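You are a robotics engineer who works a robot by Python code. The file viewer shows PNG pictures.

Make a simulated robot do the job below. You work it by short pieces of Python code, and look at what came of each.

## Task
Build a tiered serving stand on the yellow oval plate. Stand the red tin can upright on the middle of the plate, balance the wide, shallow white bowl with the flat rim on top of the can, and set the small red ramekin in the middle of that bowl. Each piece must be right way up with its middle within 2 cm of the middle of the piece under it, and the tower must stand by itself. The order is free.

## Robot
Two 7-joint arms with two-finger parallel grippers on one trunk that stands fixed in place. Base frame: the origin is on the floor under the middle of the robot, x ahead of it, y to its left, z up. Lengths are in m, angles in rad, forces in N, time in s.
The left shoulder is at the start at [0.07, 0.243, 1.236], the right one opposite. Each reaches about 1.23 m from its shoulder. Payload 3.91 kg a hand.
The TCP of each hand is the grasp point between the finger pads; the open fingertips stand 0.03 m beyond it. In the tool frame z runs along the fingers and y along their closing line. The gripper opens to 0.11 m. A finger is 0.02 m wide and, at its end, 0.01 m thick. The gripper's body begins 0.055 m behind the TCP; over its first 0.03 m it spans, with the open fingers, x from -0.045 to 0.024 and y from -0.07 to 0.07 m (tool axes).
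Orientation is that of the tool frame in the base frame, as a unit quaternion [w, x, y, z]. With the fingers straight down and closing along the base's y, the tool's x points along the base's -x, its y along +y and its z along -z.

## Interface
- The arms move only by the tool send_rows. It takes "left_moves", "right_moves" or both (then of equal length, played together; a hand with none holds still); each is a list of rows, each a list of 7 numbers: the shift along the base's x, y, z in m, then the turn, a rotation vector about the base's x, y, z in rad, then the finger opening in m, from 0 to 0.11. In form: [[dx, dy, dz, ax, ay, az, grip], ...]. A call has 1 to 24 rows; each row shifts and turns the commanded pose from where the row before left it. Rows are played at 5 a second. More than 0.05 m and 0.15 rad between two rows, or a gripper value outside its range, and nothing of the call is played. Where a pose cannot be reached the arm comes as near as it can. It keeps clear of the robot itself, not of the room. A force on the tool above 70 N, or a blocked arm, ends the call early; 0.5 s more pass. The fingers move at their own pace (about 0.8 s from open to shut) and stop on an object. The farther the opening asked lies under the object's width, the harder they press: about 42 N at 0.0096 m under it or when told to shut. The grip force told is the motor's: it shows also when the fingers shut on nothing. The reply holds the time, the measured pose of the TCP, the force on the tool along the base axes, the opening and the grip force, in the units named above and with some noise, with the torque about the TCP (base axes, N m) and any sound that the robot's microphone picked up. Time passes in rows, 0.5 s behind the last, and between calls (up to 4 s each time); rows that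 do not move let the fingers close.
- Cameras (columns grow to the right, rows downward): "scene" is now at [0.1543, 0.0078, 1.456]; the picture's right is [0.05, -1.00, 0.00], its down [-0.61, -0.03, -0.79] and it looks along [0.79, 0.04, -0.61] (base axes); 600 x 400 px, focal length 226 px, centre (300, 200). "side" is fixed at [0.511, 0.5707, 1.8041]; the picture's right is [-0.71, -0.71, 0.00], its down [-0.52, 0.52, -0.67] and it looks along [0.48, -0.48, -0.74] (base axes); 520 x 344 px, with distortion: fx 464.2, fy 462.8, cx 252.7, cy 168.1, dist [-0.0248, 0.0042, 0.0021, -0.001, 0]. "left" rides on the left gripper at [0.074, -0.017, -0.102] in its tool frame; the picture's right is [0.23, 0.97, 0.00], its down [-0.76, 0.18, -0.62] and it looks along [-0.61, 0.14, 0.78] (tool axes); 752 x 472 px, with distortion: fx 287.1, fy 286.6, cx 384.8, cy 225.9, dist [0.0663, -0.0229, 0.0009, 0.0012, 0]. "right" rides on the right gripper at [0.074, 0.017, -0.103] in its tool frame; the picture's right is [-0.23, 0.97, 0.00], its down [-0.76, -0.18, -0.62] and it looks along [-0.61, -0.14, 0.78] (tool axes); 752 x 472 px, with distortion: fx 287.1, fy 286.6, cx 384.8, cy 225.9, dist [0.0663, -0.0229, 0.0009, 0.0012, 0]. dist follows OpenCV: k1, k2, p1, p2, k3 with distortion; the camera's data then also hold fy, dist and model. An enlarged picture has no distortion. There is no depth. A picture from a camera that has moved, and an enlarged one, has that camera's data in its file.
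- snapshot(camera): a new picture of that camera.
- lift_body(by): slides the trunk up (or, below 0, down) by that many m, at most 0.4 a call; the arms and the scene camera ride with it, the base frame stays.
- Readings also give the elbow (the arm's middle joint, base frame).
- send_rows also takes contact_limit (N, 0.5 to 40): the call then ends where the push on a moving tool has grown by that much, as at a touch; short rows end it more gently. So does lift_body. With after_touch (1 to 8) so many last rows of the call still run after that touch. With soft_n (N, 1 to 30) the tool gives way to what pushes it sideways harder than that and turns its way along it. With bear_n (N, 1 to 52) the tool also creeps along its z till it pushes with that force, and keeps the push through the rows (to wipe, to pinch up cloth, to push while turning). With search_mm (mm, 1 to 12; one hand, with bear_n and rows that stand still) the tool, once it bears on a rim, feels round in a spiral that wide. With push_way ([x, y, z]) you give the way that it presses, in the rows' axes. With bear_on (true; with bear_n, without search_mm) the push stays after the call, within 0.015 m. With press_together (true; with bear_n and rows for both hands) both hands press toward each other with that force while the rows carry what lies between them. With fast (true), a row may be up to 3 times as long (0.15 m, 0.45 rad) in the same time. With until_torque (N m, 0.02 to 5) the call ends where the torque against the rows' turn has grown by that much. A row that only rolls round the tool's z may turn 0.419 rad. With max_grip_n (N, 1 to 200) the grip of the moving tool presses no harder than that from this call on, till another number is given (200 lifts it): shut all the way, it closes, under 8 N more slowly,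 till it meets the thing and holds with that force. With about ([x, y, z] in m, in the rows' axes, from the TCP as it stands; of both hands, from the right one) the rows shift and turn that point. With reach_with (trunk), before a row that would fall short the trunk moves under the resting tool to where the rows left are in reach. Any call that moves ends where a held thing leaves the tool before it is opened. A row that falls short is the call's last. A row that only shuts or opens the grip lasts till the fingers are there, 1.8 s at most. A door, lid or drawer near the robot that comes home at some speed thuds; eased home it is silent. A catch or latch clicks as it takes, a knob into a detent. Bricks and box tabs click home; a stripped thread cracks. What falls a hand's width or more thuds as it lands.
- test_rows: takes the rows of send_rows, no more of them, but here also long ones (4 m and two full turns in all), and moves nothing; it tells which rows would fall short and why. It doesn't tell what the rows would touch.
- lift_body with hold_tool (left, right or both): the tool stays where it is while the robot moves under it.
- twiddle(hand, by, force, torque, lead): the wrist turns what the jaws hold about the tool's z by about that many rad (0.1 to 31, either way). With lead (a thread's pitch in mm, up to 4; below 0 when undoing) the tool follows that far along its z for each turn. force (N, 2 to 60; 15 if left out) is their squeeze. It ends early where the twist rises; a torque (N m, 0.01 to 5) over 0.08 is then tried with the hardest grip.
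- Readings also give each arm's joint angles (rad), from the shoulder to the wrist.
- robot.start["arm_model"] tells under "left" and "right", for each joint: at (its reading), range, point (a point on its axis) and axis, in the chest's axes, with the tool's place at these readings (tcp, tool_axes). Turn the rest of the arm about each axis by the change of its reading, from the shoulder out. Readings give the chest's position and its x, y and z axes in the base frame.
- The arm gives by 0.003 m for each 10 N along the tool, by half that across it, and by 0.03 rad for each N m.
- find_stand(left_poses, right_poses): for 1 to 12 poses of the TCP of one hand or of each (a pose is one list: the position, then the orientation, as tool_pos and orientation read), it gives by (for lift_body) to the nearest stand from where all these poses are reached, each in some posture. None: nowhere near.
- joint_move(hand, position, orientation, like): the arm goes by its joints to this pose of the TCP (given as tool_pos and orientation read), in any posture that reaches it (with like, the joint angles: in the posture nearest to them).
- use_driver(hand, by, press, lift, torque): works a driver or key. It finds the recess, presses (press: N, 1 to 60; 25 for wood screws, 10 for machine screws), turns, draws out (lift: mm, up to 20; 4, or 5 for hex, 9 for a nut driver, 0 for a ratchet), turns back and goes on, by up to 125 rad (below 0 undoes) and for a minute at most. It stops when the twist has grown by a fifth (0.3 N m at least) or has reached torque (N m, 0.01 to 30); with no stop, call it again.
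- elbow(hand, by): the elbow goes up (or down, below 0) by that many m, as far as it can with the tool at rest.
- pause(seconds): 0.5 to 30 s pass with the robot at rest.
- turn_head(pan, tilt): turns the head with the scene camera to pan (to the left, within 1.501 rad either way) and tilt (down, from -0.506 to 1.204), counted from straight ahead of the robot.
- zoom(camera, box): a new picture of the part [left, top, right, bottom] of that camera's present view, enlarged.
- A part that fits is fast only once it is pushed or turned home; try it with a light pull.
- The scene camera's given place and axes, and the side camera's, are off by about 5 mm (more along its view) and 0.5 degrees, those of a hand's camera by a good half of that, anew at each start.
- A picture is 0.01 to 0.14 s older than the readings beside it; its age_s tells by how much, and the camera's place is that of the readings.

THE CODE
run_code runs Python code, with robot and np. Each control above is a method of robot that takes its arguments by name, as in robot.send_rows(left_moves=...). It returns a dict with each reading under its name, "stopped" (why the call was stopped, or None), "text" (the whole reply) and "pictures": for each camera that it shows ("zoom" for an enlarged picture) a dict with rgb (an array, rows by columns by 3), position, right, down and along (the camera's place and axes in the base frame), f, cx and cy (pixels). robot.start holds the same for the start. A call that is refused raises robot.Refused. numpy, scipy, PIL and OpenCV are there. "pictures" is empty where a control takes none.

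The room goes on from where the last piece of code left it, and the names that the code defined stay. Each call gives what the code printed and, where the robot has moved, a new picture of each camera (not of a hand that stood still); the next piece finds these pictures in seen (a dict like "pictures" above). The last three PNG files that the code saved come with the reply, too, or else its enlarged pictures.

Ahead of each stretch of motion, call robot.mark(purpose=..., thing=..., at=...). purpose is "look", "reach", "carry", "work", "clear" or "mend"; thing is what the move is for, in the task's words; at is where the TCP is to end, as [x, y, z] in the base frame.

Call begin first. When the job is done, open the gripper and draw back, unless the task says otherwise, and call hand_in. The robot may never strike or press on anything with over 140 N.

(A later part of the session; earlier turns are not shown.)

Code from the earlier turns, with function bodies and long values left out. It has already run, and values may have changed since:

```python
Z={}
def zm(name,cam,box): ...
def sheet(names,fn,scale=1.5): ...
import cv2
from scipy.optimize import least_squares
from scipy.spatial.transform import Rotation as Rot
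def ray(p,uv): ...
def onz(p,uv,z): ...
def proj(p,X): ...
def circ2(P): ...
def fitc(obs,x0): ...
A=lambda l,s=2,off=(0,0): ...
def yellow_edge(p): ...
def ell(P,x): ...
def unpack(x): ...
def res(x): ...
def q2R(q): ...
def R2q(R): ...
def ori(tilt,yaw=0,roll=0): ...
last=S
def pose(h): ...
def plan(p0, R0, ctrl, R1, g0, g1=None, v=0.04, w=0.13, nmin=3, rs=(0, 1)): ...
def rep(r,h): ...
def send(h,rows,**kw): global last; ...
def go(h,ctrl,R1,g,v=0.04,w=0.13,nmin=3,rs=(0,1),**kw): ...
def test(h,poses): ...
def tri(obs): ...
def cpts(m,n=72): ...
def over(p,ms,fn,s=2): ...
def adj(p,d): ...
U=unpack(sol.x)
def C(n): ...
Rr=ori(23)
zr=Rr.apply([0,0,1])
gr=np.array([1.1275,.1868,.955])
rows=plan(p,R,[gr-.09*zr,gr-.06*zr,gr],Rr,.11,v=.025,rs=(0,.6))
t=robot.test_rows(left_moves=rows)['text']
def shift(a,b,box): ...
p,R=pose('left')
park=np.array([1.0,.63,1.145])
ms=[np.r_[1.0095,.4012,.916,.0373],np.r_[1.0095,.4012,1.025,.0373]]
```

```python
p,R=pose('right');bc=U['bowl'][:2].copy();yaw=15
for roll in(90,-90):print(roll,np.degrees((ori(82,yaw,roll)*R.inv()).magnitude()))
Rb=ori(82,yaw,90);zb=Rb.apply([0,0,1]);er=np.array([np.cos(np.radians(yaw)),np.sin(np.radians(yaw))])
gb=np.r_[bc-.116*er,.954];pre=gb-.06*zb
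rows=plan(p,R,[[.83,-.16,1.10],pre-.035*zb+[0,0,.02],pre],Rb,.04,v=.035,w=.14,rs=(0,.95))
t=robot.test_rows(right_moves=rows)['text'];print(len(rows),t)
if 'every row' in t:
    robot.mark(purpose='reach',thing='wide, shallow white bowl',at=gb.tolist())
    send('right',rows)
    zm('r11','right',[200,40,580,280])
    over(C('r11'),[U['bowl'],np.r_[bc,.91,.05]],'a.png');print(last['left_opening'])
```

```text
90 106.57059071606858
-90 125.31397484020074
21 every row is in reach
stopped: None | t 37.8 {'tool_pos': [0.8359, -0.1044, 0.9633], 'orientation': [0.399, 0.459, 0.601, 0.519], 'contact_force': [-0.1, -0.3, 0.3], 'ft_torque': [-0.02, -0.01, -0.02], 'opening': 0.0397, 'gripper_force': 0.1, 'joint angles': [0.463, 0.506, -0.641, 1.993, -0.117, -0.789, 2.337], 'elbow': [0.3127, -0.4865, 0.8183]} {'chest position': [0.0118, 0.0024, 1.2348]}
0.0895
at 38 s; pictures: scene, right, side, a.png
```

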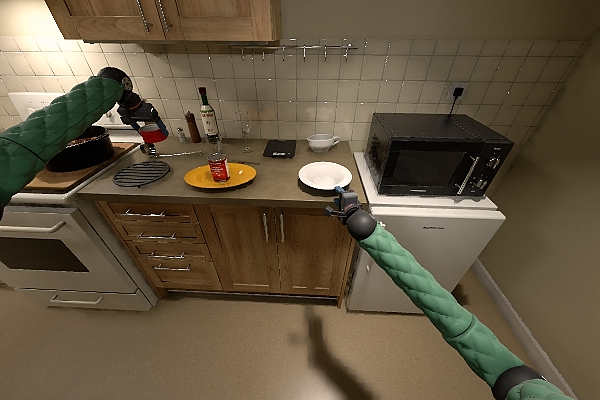

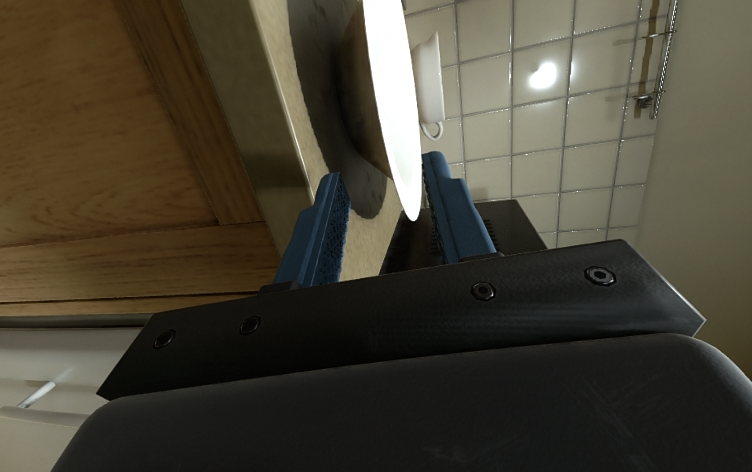

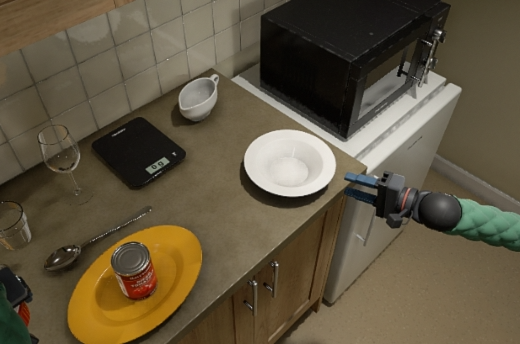

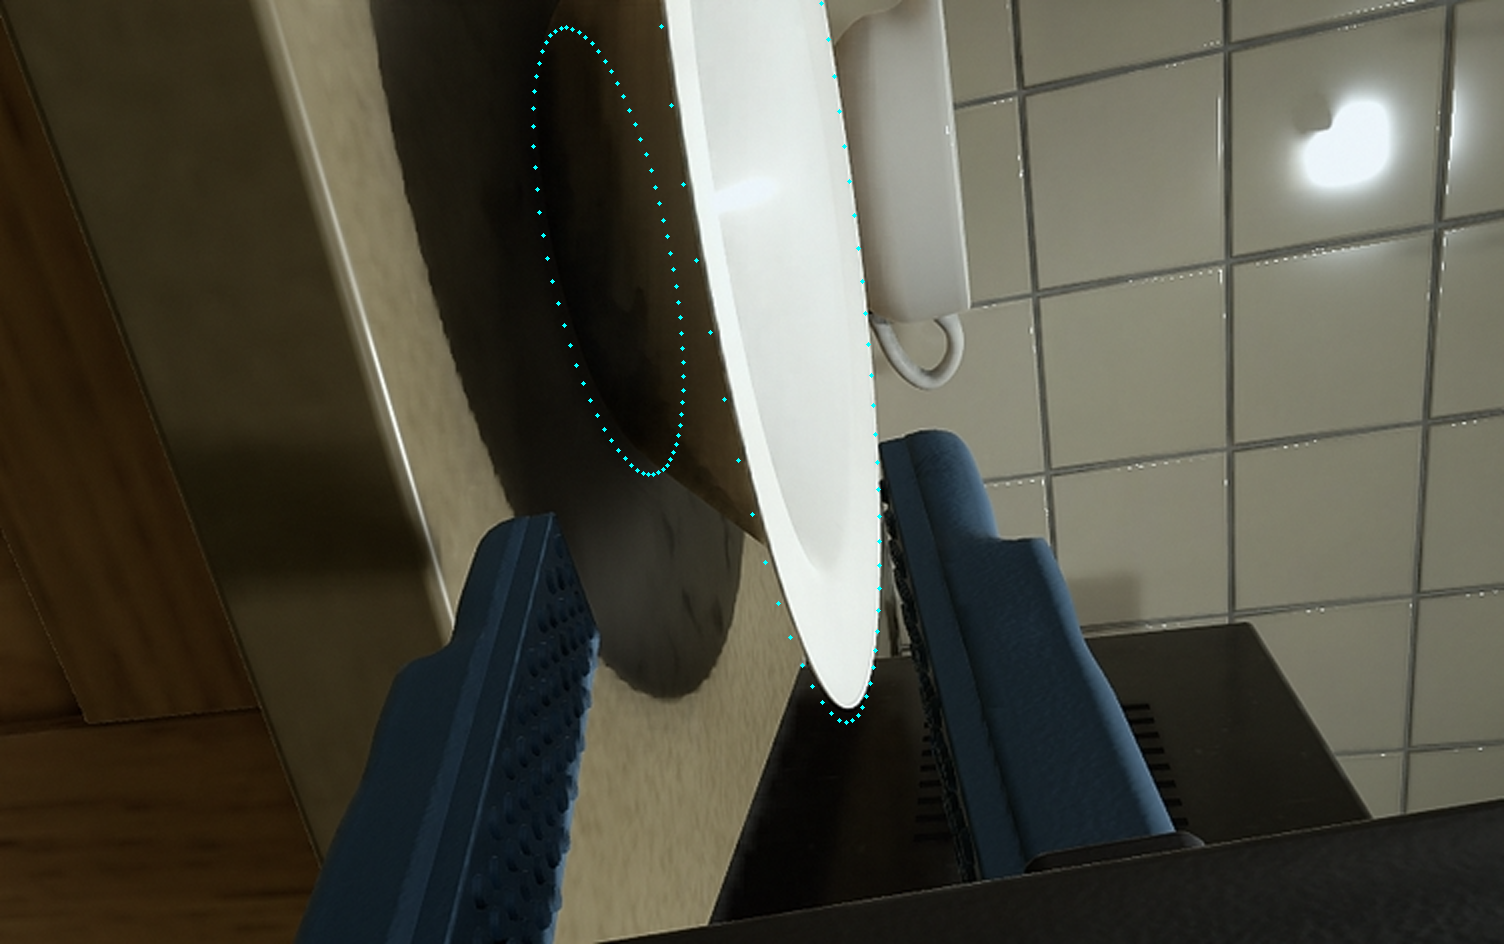

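```python
zm('r12','right',[300,110,480,230]);zm('r13','right',[280,0,470,120])
def gam(p,g=.5):
    q=dict(p);q['rgb']=(255*(p['rgb']/255.)**g).astype(np.uint8);return q
ms=[U['bowl'],np.r_[bc,.91,.05],np.r_[bc,U['bi']]]
over(gam(C('r12'),.6),ms,'a.png');over(gam(C('r13'),.5),ms,'b.png')
zm('d12','side',[235,115,415,235]);p,R=pose('right');tips=p+R.apply([[x,y,.03] for x in(-.01,0,.01) for y in(-.02,.02)])
over(C('d12'),ms+[tips],'c.png')
print(proj(C('r11'),tips)*2)
```

```text
[[604.4673 639.8919]
 [886.0249 585.0331]
 [582.8366 580.452 ]
 [875.0372 521.1525]
 [559.4409 516.1619]
 [863.1181 451.8575]]
at 38 s; pictures: a.png, b.png, c.png
```

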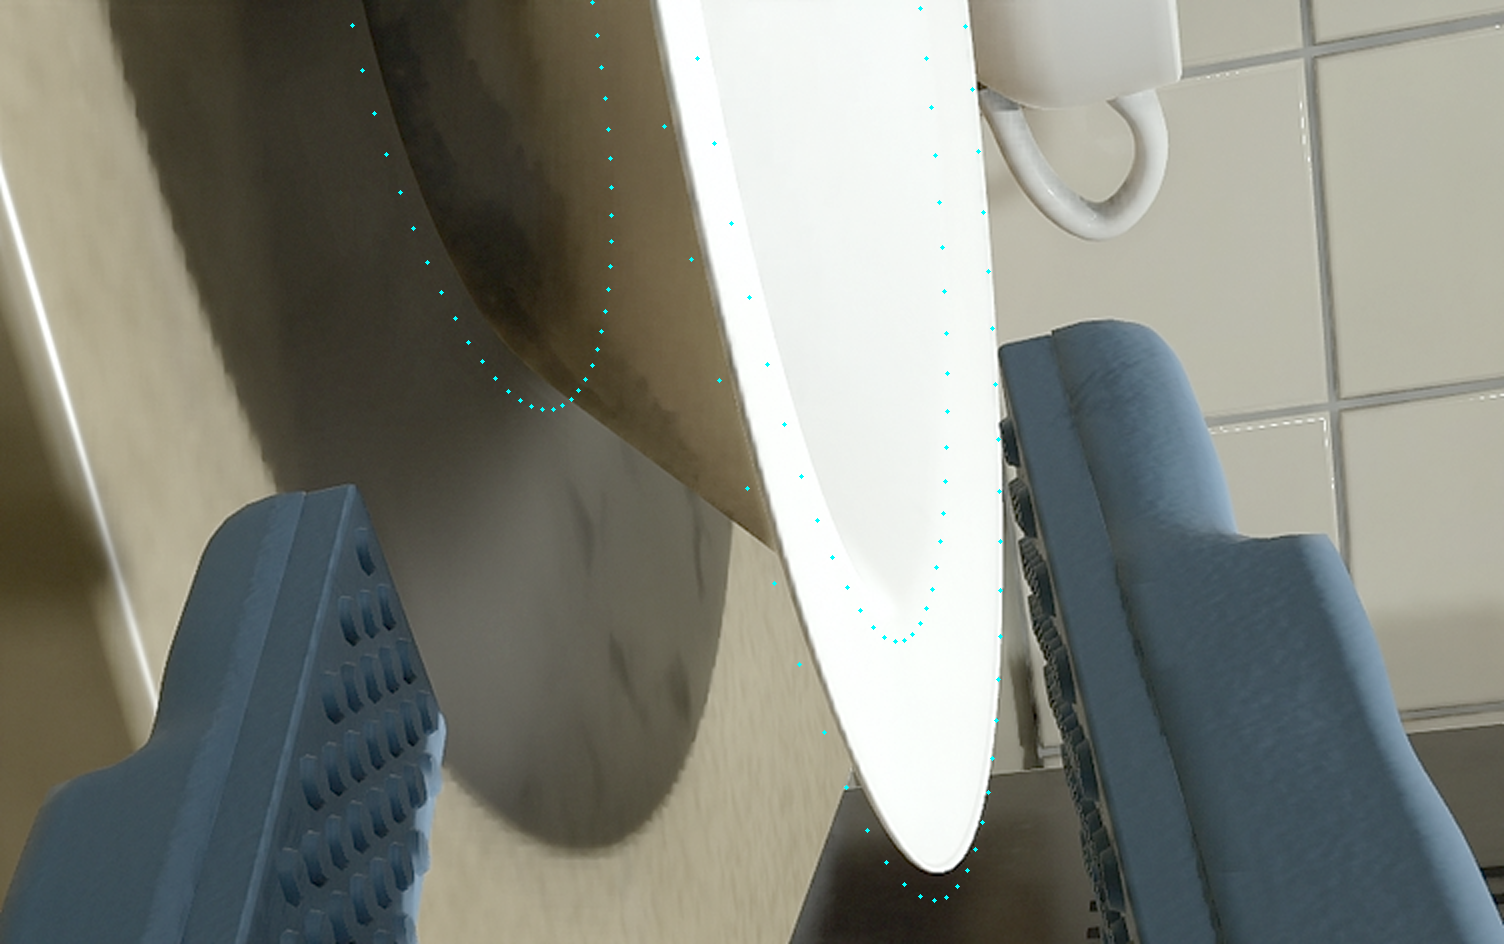

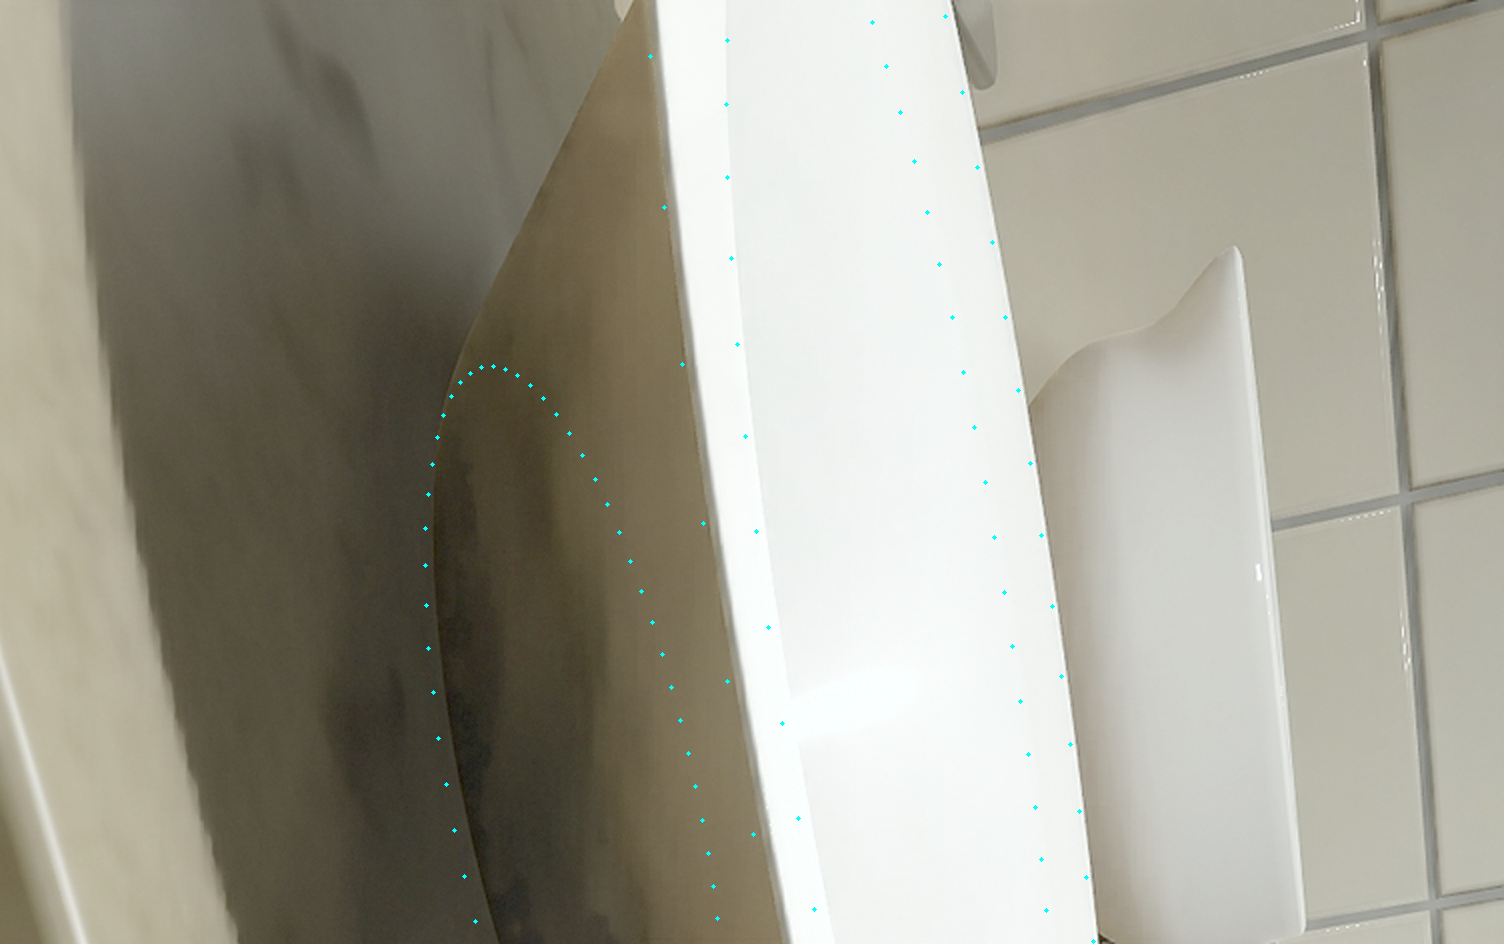

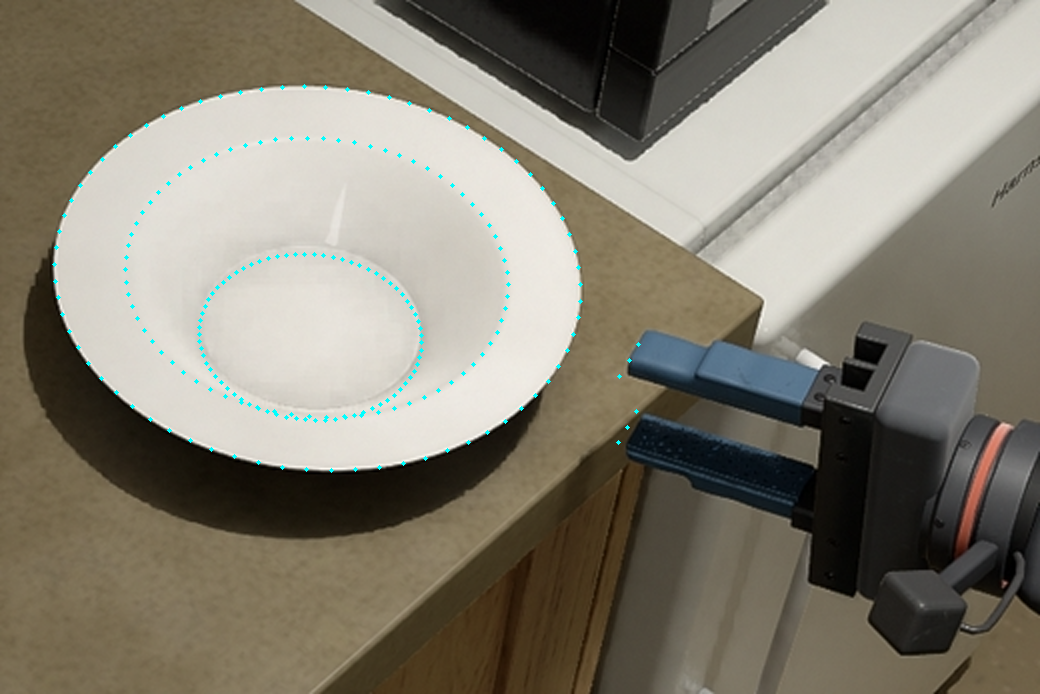

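```python
rim12=A([(657,10),(700,235),(745,430),(790,590),(850,765),(900,850),(938,873),(975,835),(998,700),(1003,550),(993,300),(972,30)])
rim13=A([(655,10),(678,250),(712,500),(755,750),(788,925),(955,10),(1000,240),(1045,500),(1075,730),(1097,925)])
kn12=A([(700,10),(737,200),(785,380),(830,510),(870,585)]);kn13=A([(727,10),(732,200),(752,400),(776,600),(808,800),(830,920)])
def pxres(p,uv,m):
    c=proj(p,cpts(m,3000));d=np.linalg.norm(uv[:,None]-c[None],axis=2);i=d.argmin(1)
    t=c[(i+1)%3000]-c[i-1];t/=np.linalg.norm(t,axis=1,keepdims=True);e=uv-c[i];return e[:,0]*t[:,1]-e[:,1]*t[:,0]
f=lambda x:np.r_[pxres(C('r12'),rim12,np.r_[x[:3],.1148]),pxres(C('r13'),rim13,np.r_[x[:3],.1148]),pxres(C('r12'),kn12,np.r_[x[:2],x[3:5]]),pxres(C('r13'),kn13,np.r_[x[:2],x[3:5]])]
s=least_squares(f,[1.008,-.06,.956,.952,.084],diff_step=1e-5,x_scale=.001);print(s.x,np.sqrt((s.fun**2).mean()));B=s.x
for n,uv in(('r12',A([(500,340),(570,400),(680,480),(775,550)])),('r13',A([(470,330),(550,165),(635,5)]))):
    for u in uv:
        zs=np.linspace(.905,.955,200);rr=np.array([np.linalg.norm(onz(C(n),u,z)[0,:2]-B[:2]) for z in zs]);k=(rr-(zs-.91)).argmin();print(n,round(zs[k],4),round(rr[k],4))
```

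```text
[ 1.0069 -0.0577  0.9565  0.9532  0.0835] 0.9502807299059922
r12 0.9093 0.0463
r12 0.9176 0.0549
r12 0.9304 0.0662
r12 0.9409 0.0757
r13 0.9145 0.0526
r13 0.9276 0.0646
r13 0.9394 0.0746
at 38 s; pictures: none, as the robot has not moved
```

```python
bc=np.array([1.008,-.059]);gb=np.r_[bc-.117*er,.9552];Rb=ori(83,yaw,90)
robot.mark(purpose='reach',thing='wide, shallow white bowl',at=gb.tolist())
go('right',[gb],Rb,.018,v=.016)
zm('r14','right',[280,90,500,230]);zm('d14','side',[235,115,415,235])
ms=[np.r_[B[:3],.1148],np.r_[B[:2],B[3:5]]]
over(gam(C('r14'),.7),ms,'a.png');over(C('d14'),[U['bowl'],np.r_[U['bowl'][:2],U['bi']]],'b.png')
```

```text
stopped: None | t 39.5 {'tool_pos': [0.8938, -0.0902, 0.9554], 'orientation': [0.402, 0.456, 0.593, 0.528], 'contact_force': [-0.1, -0.2, -0.1], 'ft_torque': [-0.01, 0.04, 0.0], 'opening': 0.0178, 'gripper_force': 0.1, 'joint angles': [0.525, 0.44, -0.649, 1.845, -0.133, -0.703, 2.339], 'elbow': [0.3449, -0.4528, 0.818]} {'chest position': [0.0122, 0.0026, 1.2347]}
at 39 s; pictures: scene, right, side, a.png, b.png
```

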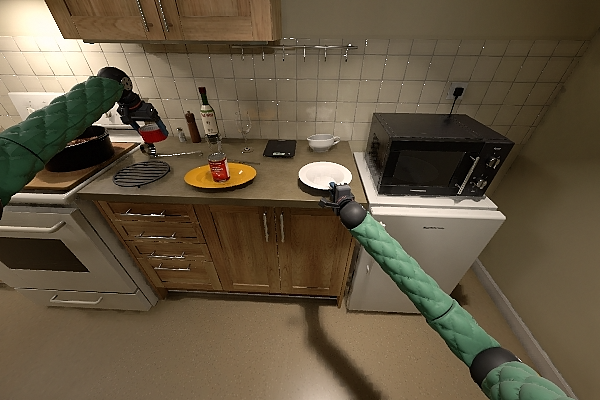

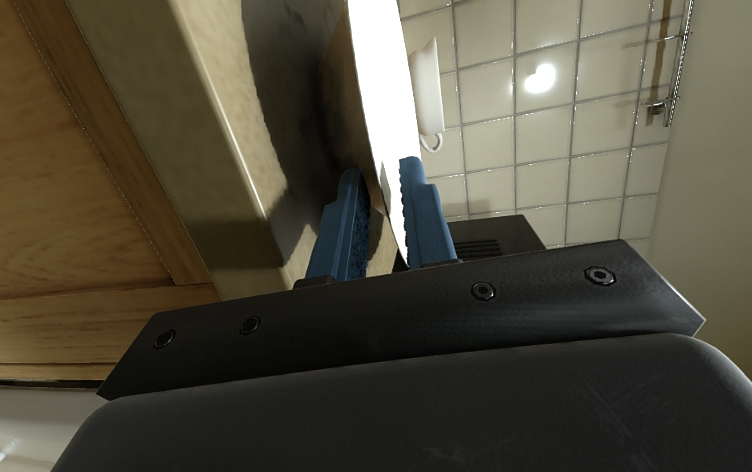

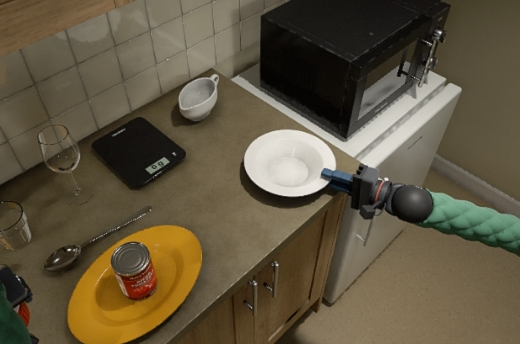

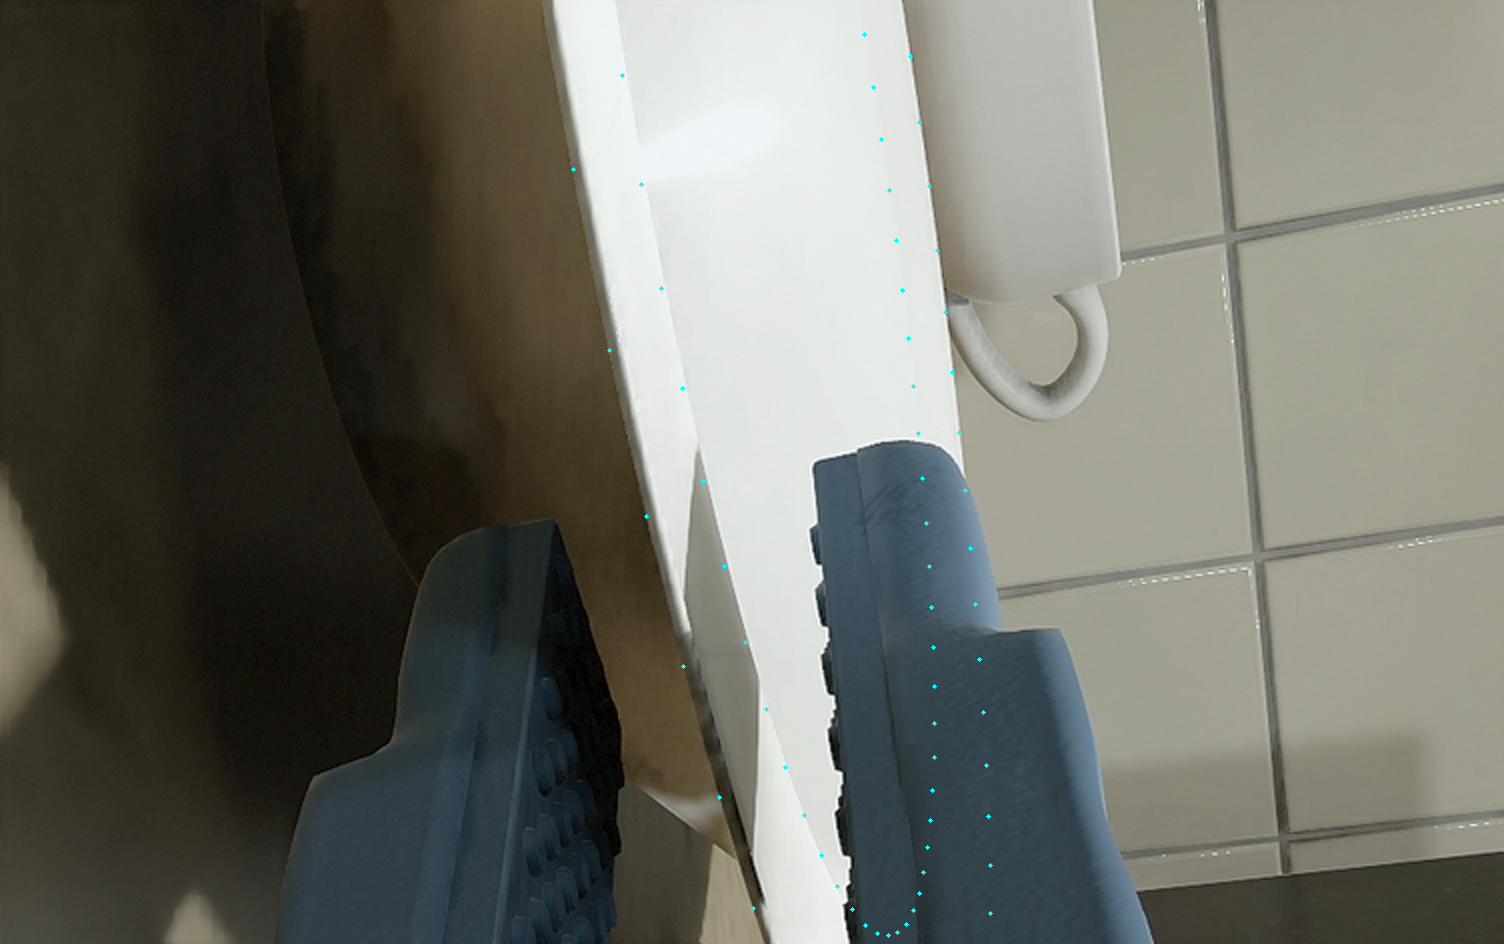

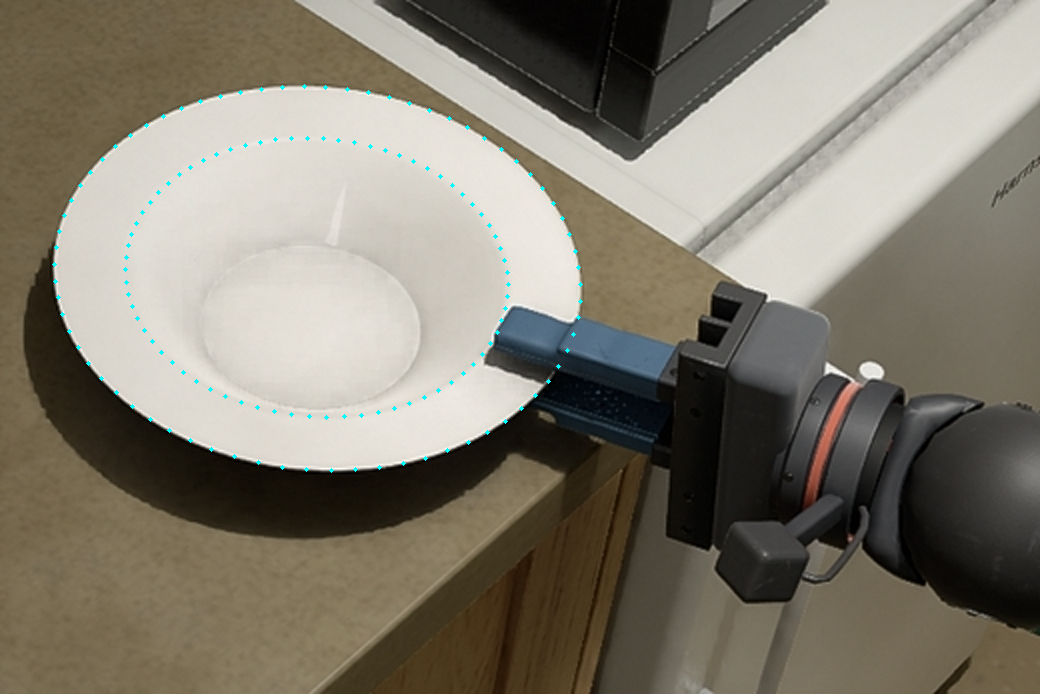

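```python
send('right',[[.001,.0003,0,0,0,0,.018],[0,0,0,0,0,0,0.0]])
zm('r15','right',[280,90,500,230]);zm('d15','side',[235,115,415,235])
over(gam(C('r15'),.7),ms,'a.png');over(C('d15'),[U['bowl'],np.r_[U['bowl'][:2],U['bi']]],'b.png')
```

```text
stopped: None | t 40.2 {'tool_pos': [0.8954, -0.0903, 0.955], 'orientation': [0.403, 0.455, 0.594, 0.527], 'contact_force': [-0.2, 0.4, 0.1], 'ft_torque': [-0.11, -0.1, 0.0], 'opening': 0.0029, 'gripper_force': 42.1, 'joint angles': [0.529, 0.44, -0.649, 1.841, -0.133, -0.703, 2.335], 'elbow': [0.3472, -0.45, 0.8222]} {'chest position': [0.0135, 0.0049, 1.2351]}
at 40 s; pictures: scene, right, side, a.png, b.png
```

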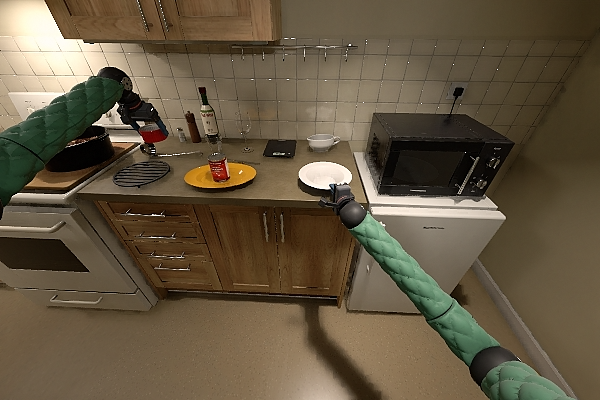

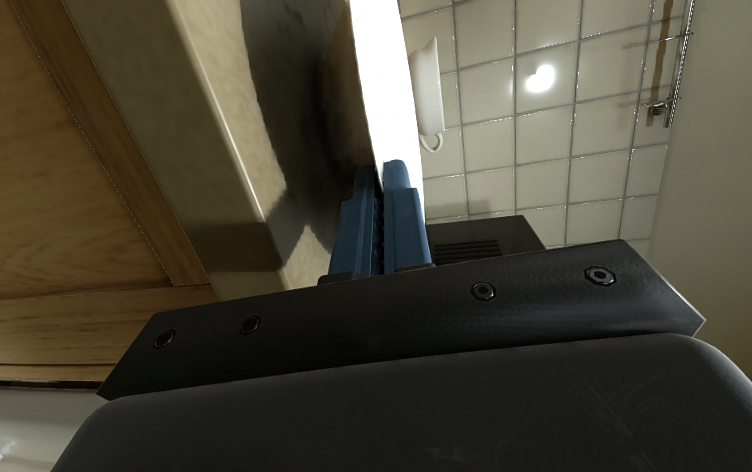

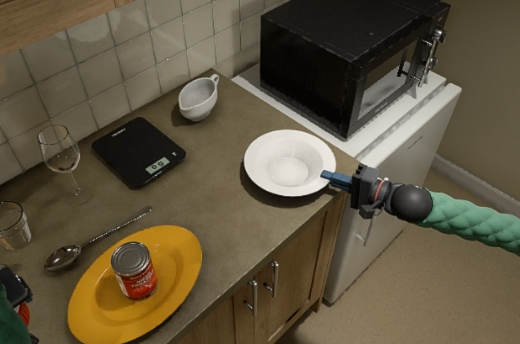

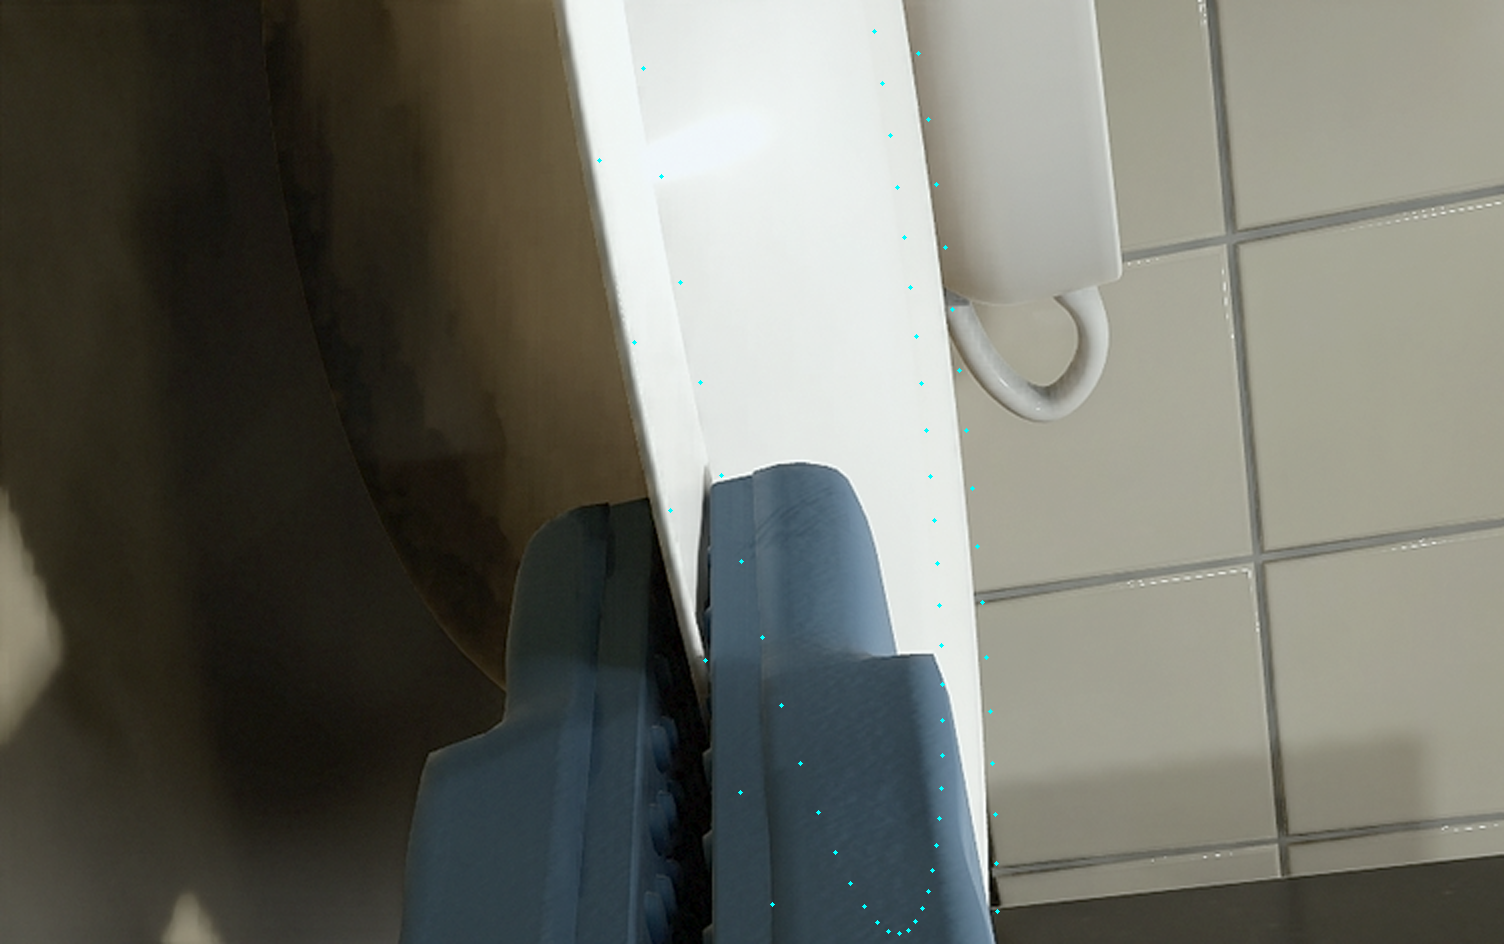

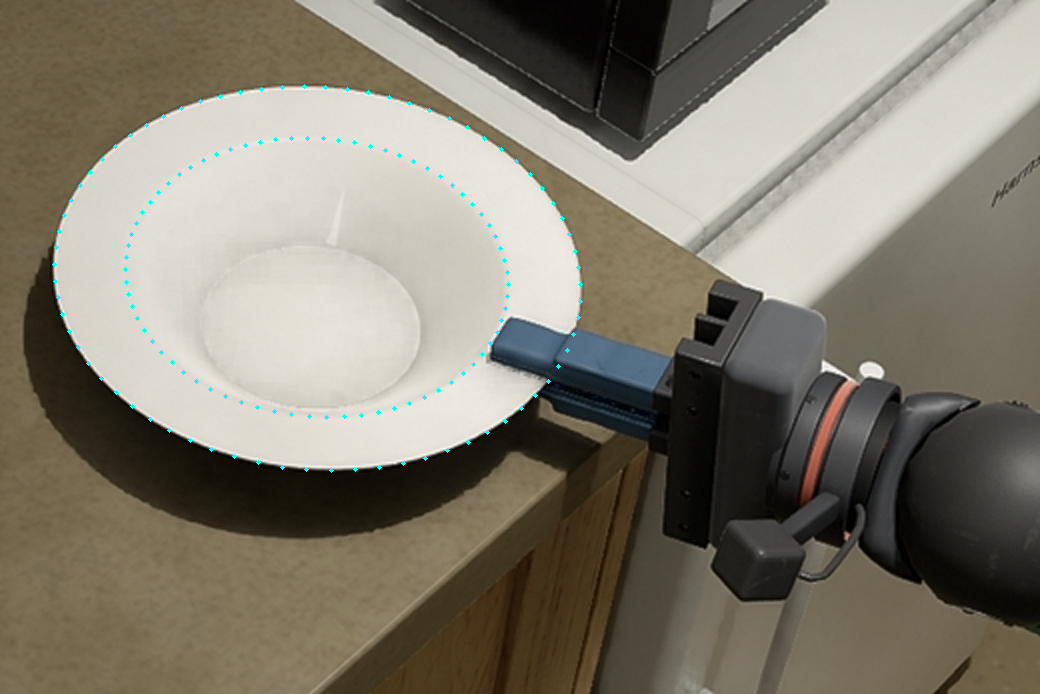

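```python
p,R=pose('right');bowl_grasp=(p.copy(),R);cc=np.array([1.0095,.4015]);yaw2=30
e2=np.array([np.cos(np.radians(yaw2)),np.sin(np.radians(yaw2))]);tb=np.r_[cc-.116*e2,1.07]
robot.mark(purpose='carry',thing='wide, shallow white bowl',at=tb.tolist())
send('right',plan(p,R,[p+[0,0,.02]],R,0.0,v=.006)+[[0]*7]*3)
from scipy.ndimage import map_coordinates,gaussian_filter
def ring(x,r,n=120):
    t=np.linspace(0,2*np.pi,n,endpoint=False);return x[:3]+Rot.from_rotvec([x[3],x[4],0]).apply(np.c_[r*np.cos(t),r*np.sin(t),0*t])
def rim_edges(p,x,r=.1148,w=10,thr=14):
    g=gaussian_filter(p['rgb'].astype(float).min(2),.8);c=proj(p,ring(x,r));t=np.roll(c,-1,0)-np.roll(c,1,0);nn=np.c_[t[:,1],-t[:,0]];nn/=np.linalg.norm(nn,axis=1,keepdims=True)
    nn*=np.sign(((c-c.mean(0))*nn).sum(1))[:,None];s=np.arange(-w,w,.25);out=[]
    for a,b in zip(c,nn):
        q=a+s[:,None]*b
        if q.min()<1 or q[:,0].max()>g.shape[1]-2 or q[:,1].max()>g.shape[0]-2:continue
        v=map_coordinates(g,[q[:,1]-.5,q[:,0]-.5],order=3);d=-np.gradient(v,.25);k=d.argmax()
        if d[k]>thr and 8<k<len(s)-2 and v[k-8]>110:out.append(q[k])
    return np.array(out)
def ringres(p,uv,x,r):
    c=proj(p,ring(x,r,2000));i=np.linalg.norm(uv[:,None]-c[None],axis=2).argmin(1)
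    t=c[(i+1)%2000]-c[i-1];t/=np.linalg.norm(t,axis=1,keepdims=True);e=uv-c[i];return (e[:,0]*t[:,1]-e[:,1]*t[:,0])/p['f']*1000
def fitbowl(names,x,w=(14,6,4)):
    x=np.array(x,float)
    for ww in w:
        E=[rim_edges(C(n),x,w=ww) for n in names];x0=x.copy()
        s=least_squares(lambda d:np.concatenate([ringres(C(n),e,x0+(d-1)*[.01,.01,.01,.1,.1],.1148) for n,e in zip(names,E)]),np.ones(5),loss='cauchy',f_scale=.7,diff_step=1e-3);x=x0+(s.x-1)*[.01,.01,.01,.1,.1]
    print('bowl',x[:3],'tilt deg',np.degrees(x[3:]),[len(e) for e in E],'med',np.median(np.abs(s.fun)).round(2));return x
X0=fitbowl(['s_bowl','d_bowl'],np.r_[U['bowl'][:3],0,0])
zm('r16','right',[280,90,500,230]);zm('d16','side',[230,112,360,200]);zm('s16','scene',[288,146,363,196])
X1=fitbowl(['s16','d16'],X0+[0,0,.017,0,0.02])
over(gam(C('r16'),.7),[ring(X1,.1148)],'a.png');over(C('d16'),[ring(X1,.1148)],'b.png');over(C('s16'),[ring(X1,.1148)],'c.png')
```

```text
stopped: None | t 42.5 {'tool_pos': [0.8956, -0.0906, 0.9742], 'orientation': [0.402, 0.457, 0.594, 0.526], 'contact_force': [0.0, 0.1, -4.9], 'mean force': [-0.28, -0.16, -5.07], 'ft_torque': [-0.13, 0.57, -0.01], 'opening': 0.0027, 'gripper_force': 42.1, 'joint angles': [0.559, 0.456, -0.66, 1.864, -0.103, -0.738, 2.337], 'elbow': [0.3549, -0.4595, 0.8295]} {'chest position': [0.0143, 0.0032, 1.2349]}
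bowl [ 1.0075 -0.0612  0.955 ] tilt deg [-0.1501  0.0008] [103, 103] med 0.12
bowl [ 1.0078 -0.0619  0.973 ] tilt deg [0.0238 1.3132] [106, 101] med 0.13
at 43 s; pictures: scene, right, side, a.png, b.png, c.png
```

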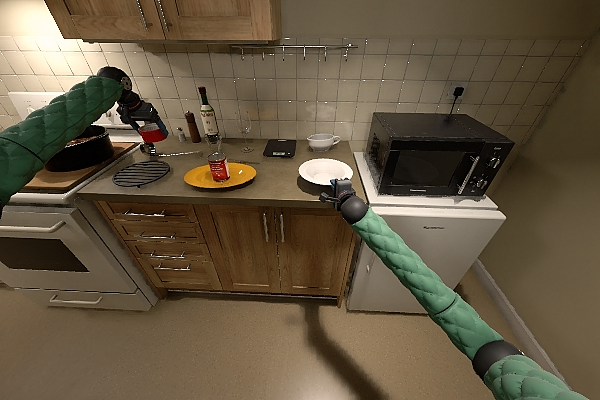

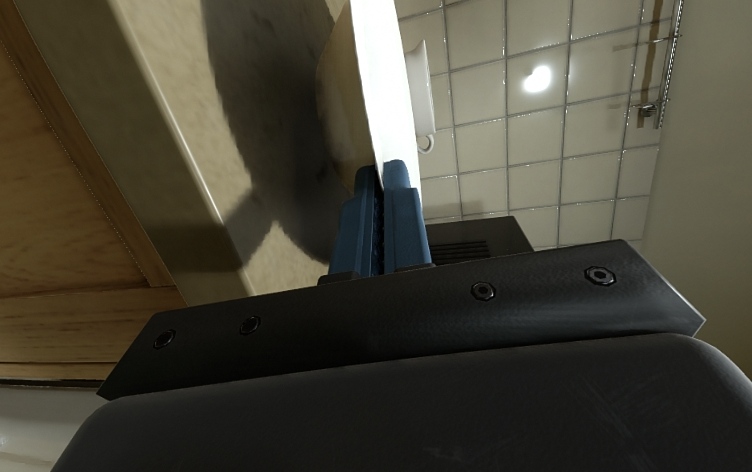

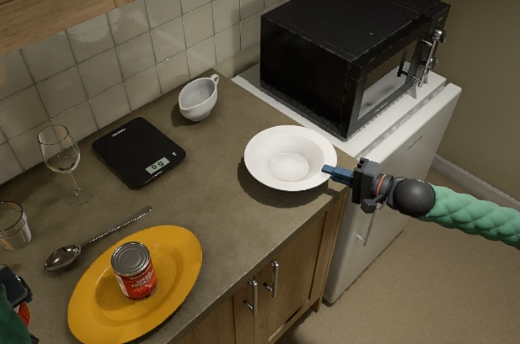

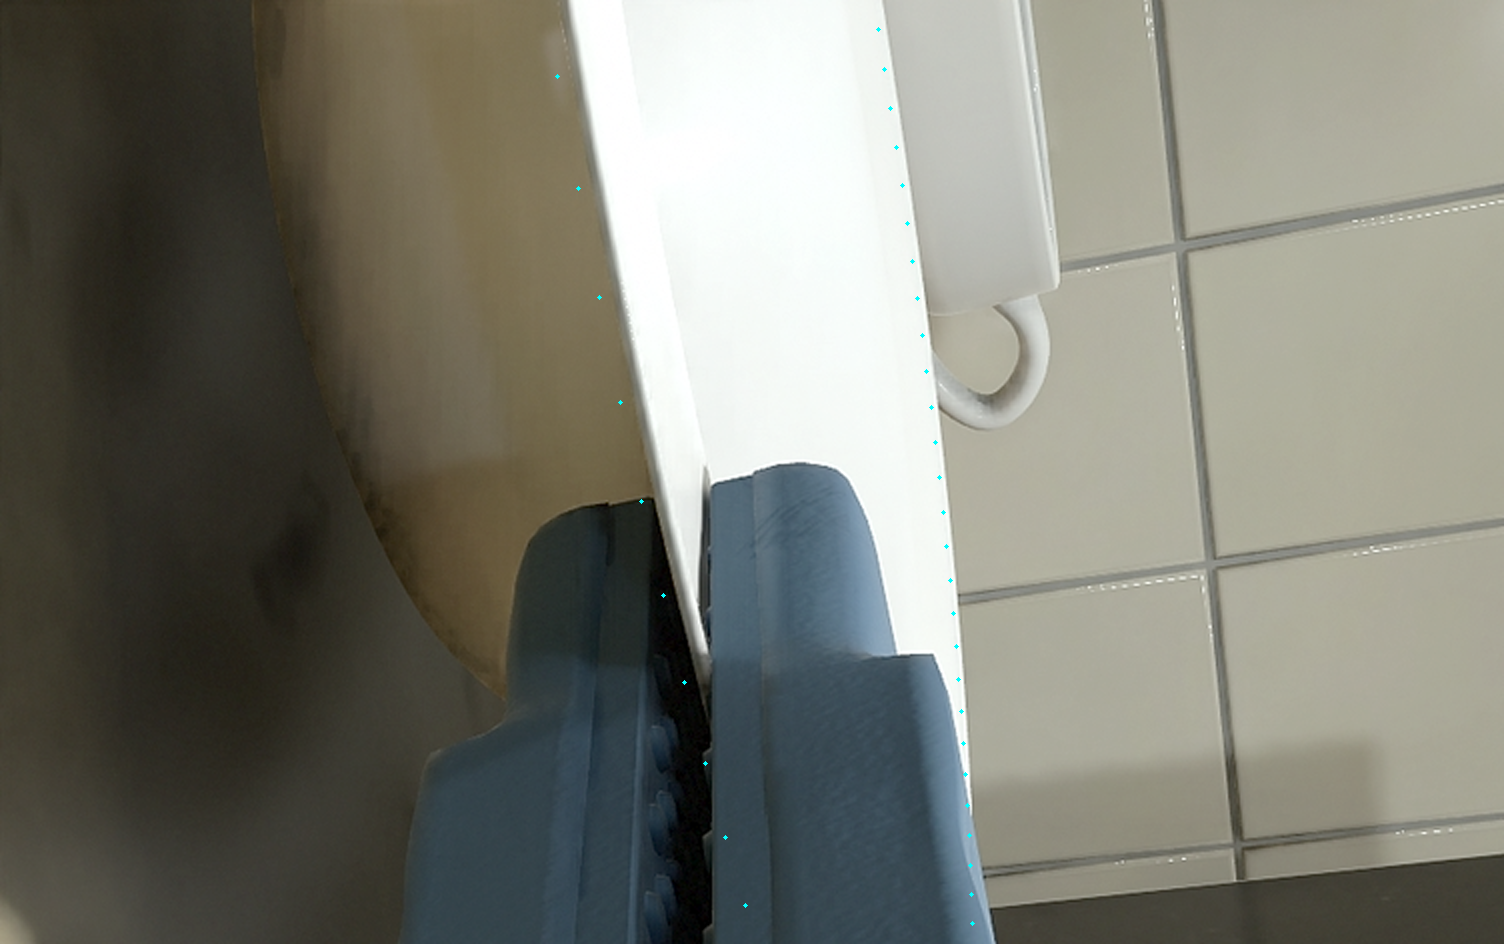

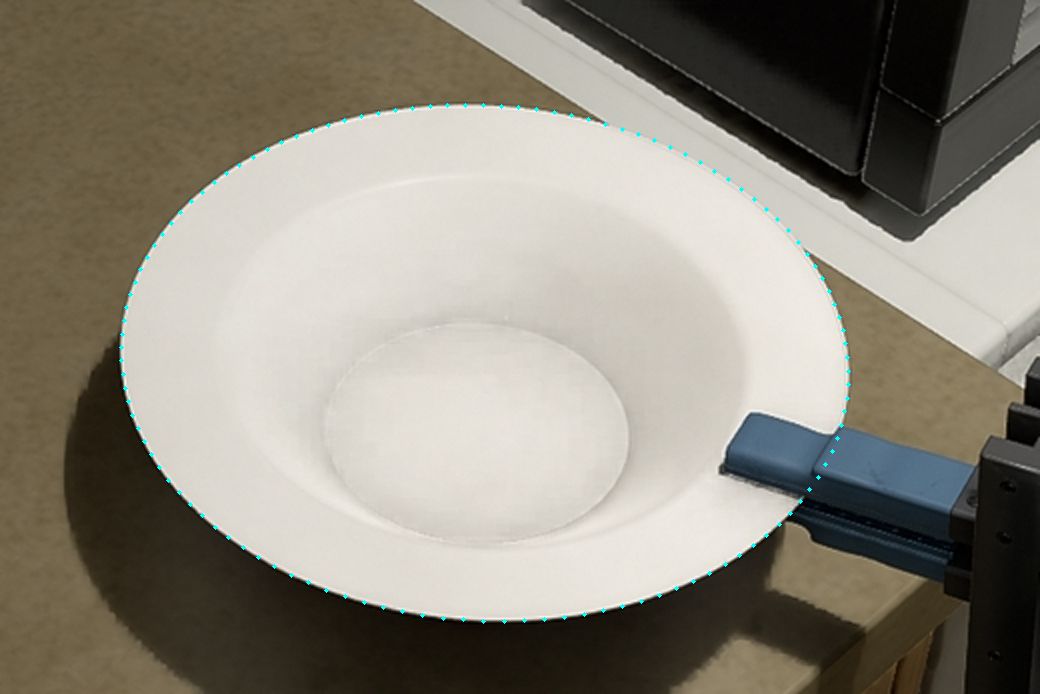

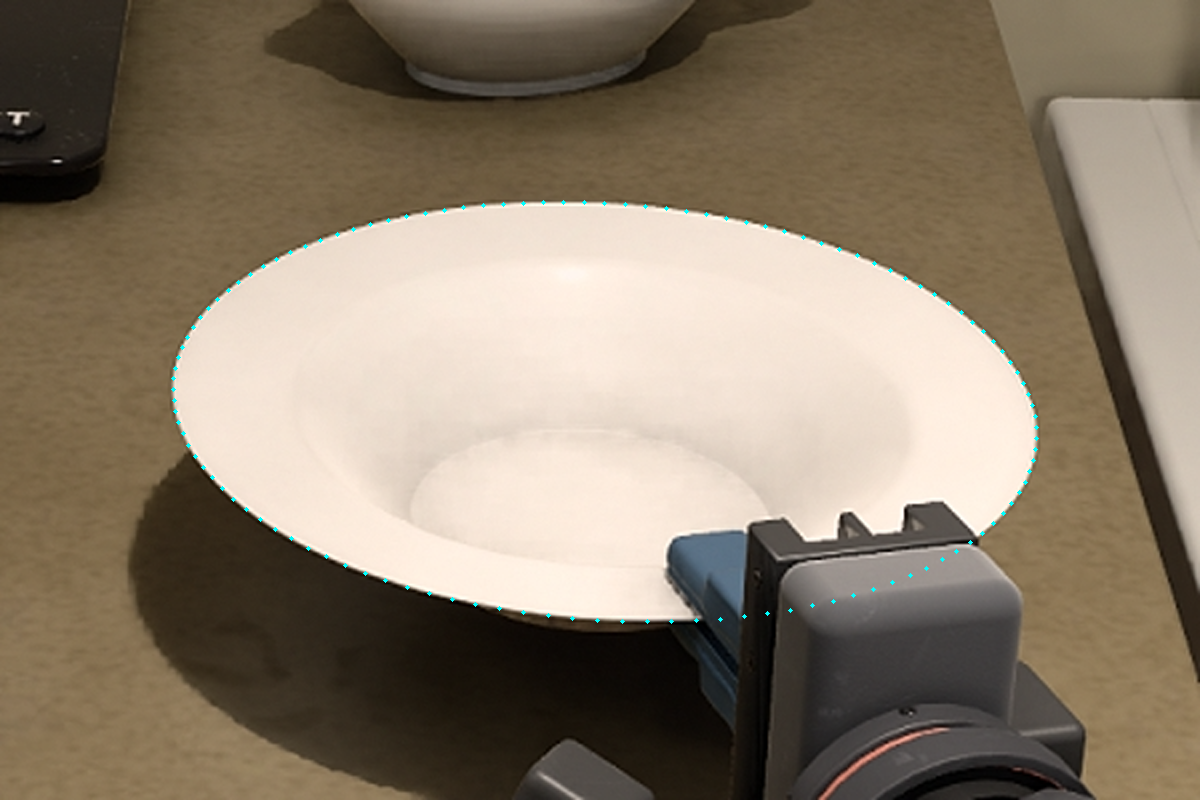

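```python
p,R=pose('right');dR=Rot.from_euler('z',15,degrees=True)*Rot.from_rotvec([X1[3]-X0[3],X1[4]-X0[4],0]).inv()
tgt=np.r_[cc,1.025+.045+.02]-dR.apply(X1[:3]-p)
rows=plan(p,R,[p+[0,.03,.14],tgt+[0,-.14,.02],tgt],dR*R,0.0,v=.033)
t=robot.test_rows(right_moves=rows)['text'];print(len(rows),t,tgt);print((p+np.cumsum(np.array(rows)[:,:3],0))[::3])
if 'every row' in t:
    send('right',rows)
    zm('r17','right',[200,0,560,230]);zm('d17','side',[45,175,215,320]);zm('s17','scene',[165,122,265,192])
    p2,R2=pose('right');X2=fitbowl(['s17','d17'],np.r_[p2+(R2*R.inv()).apply(X1[:3]-p),0,0])
    cm=[np.r_[cc,1.025,.0373],np.r_[cc,.916,.0373]]
    over(gam(C('r17'),.7),[ring(X2,.1148)]+cm,'a.png');over(C('d17'),[ring(X2,.1148)],'b.png');over(C('s17'),[ring(X2,.1148)]+cm,'c.png')
```

```text
22 every row is in reach [0.9086 0.3447 1.0887]
[[ 0.8956 -0.0877  0.985 ]
 [ 0.8962 -0.0678  1.0216]
 [ 0.8982 -0.0157  1.0616]
 [ 0.9015  0.0702  1.0888]
 [ 0.9049  0.1675  1.0988]
 [ 0.9073  0.251   1.0978]
 [ 0.9083  0.308   1.0933]
 [ 0.9086  0.3447  1.0887]]
stopped: None | t 47.5 {'tool_pos': [0.9097, 0.3444, 1.0905], 'orientation': [0.34, 0.369, 0.642, 0.579], 'contact_force': [0.1, -0.7, -4.5], 'ft_torque': [-0.32, 0.54, 0.01], 'opening': 0.0027, 'gripper_force': 42.4, 'joint angles': [0.888, -0.117, -0.902, 1.442, -0.178, -0.78, 2.307], 'elbow': [0.5005, -0.1494, 0.9162]} {'chest position': [0.0144, 0.0068, 1.2358]}
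bowl [1.0102 0.402  1.091 ] tilt deg [-0.1861 -0.242 ] [109, 115] med 0.19
at 48 s; pictures: scene, right, side, a.png, b.png, c.png
```

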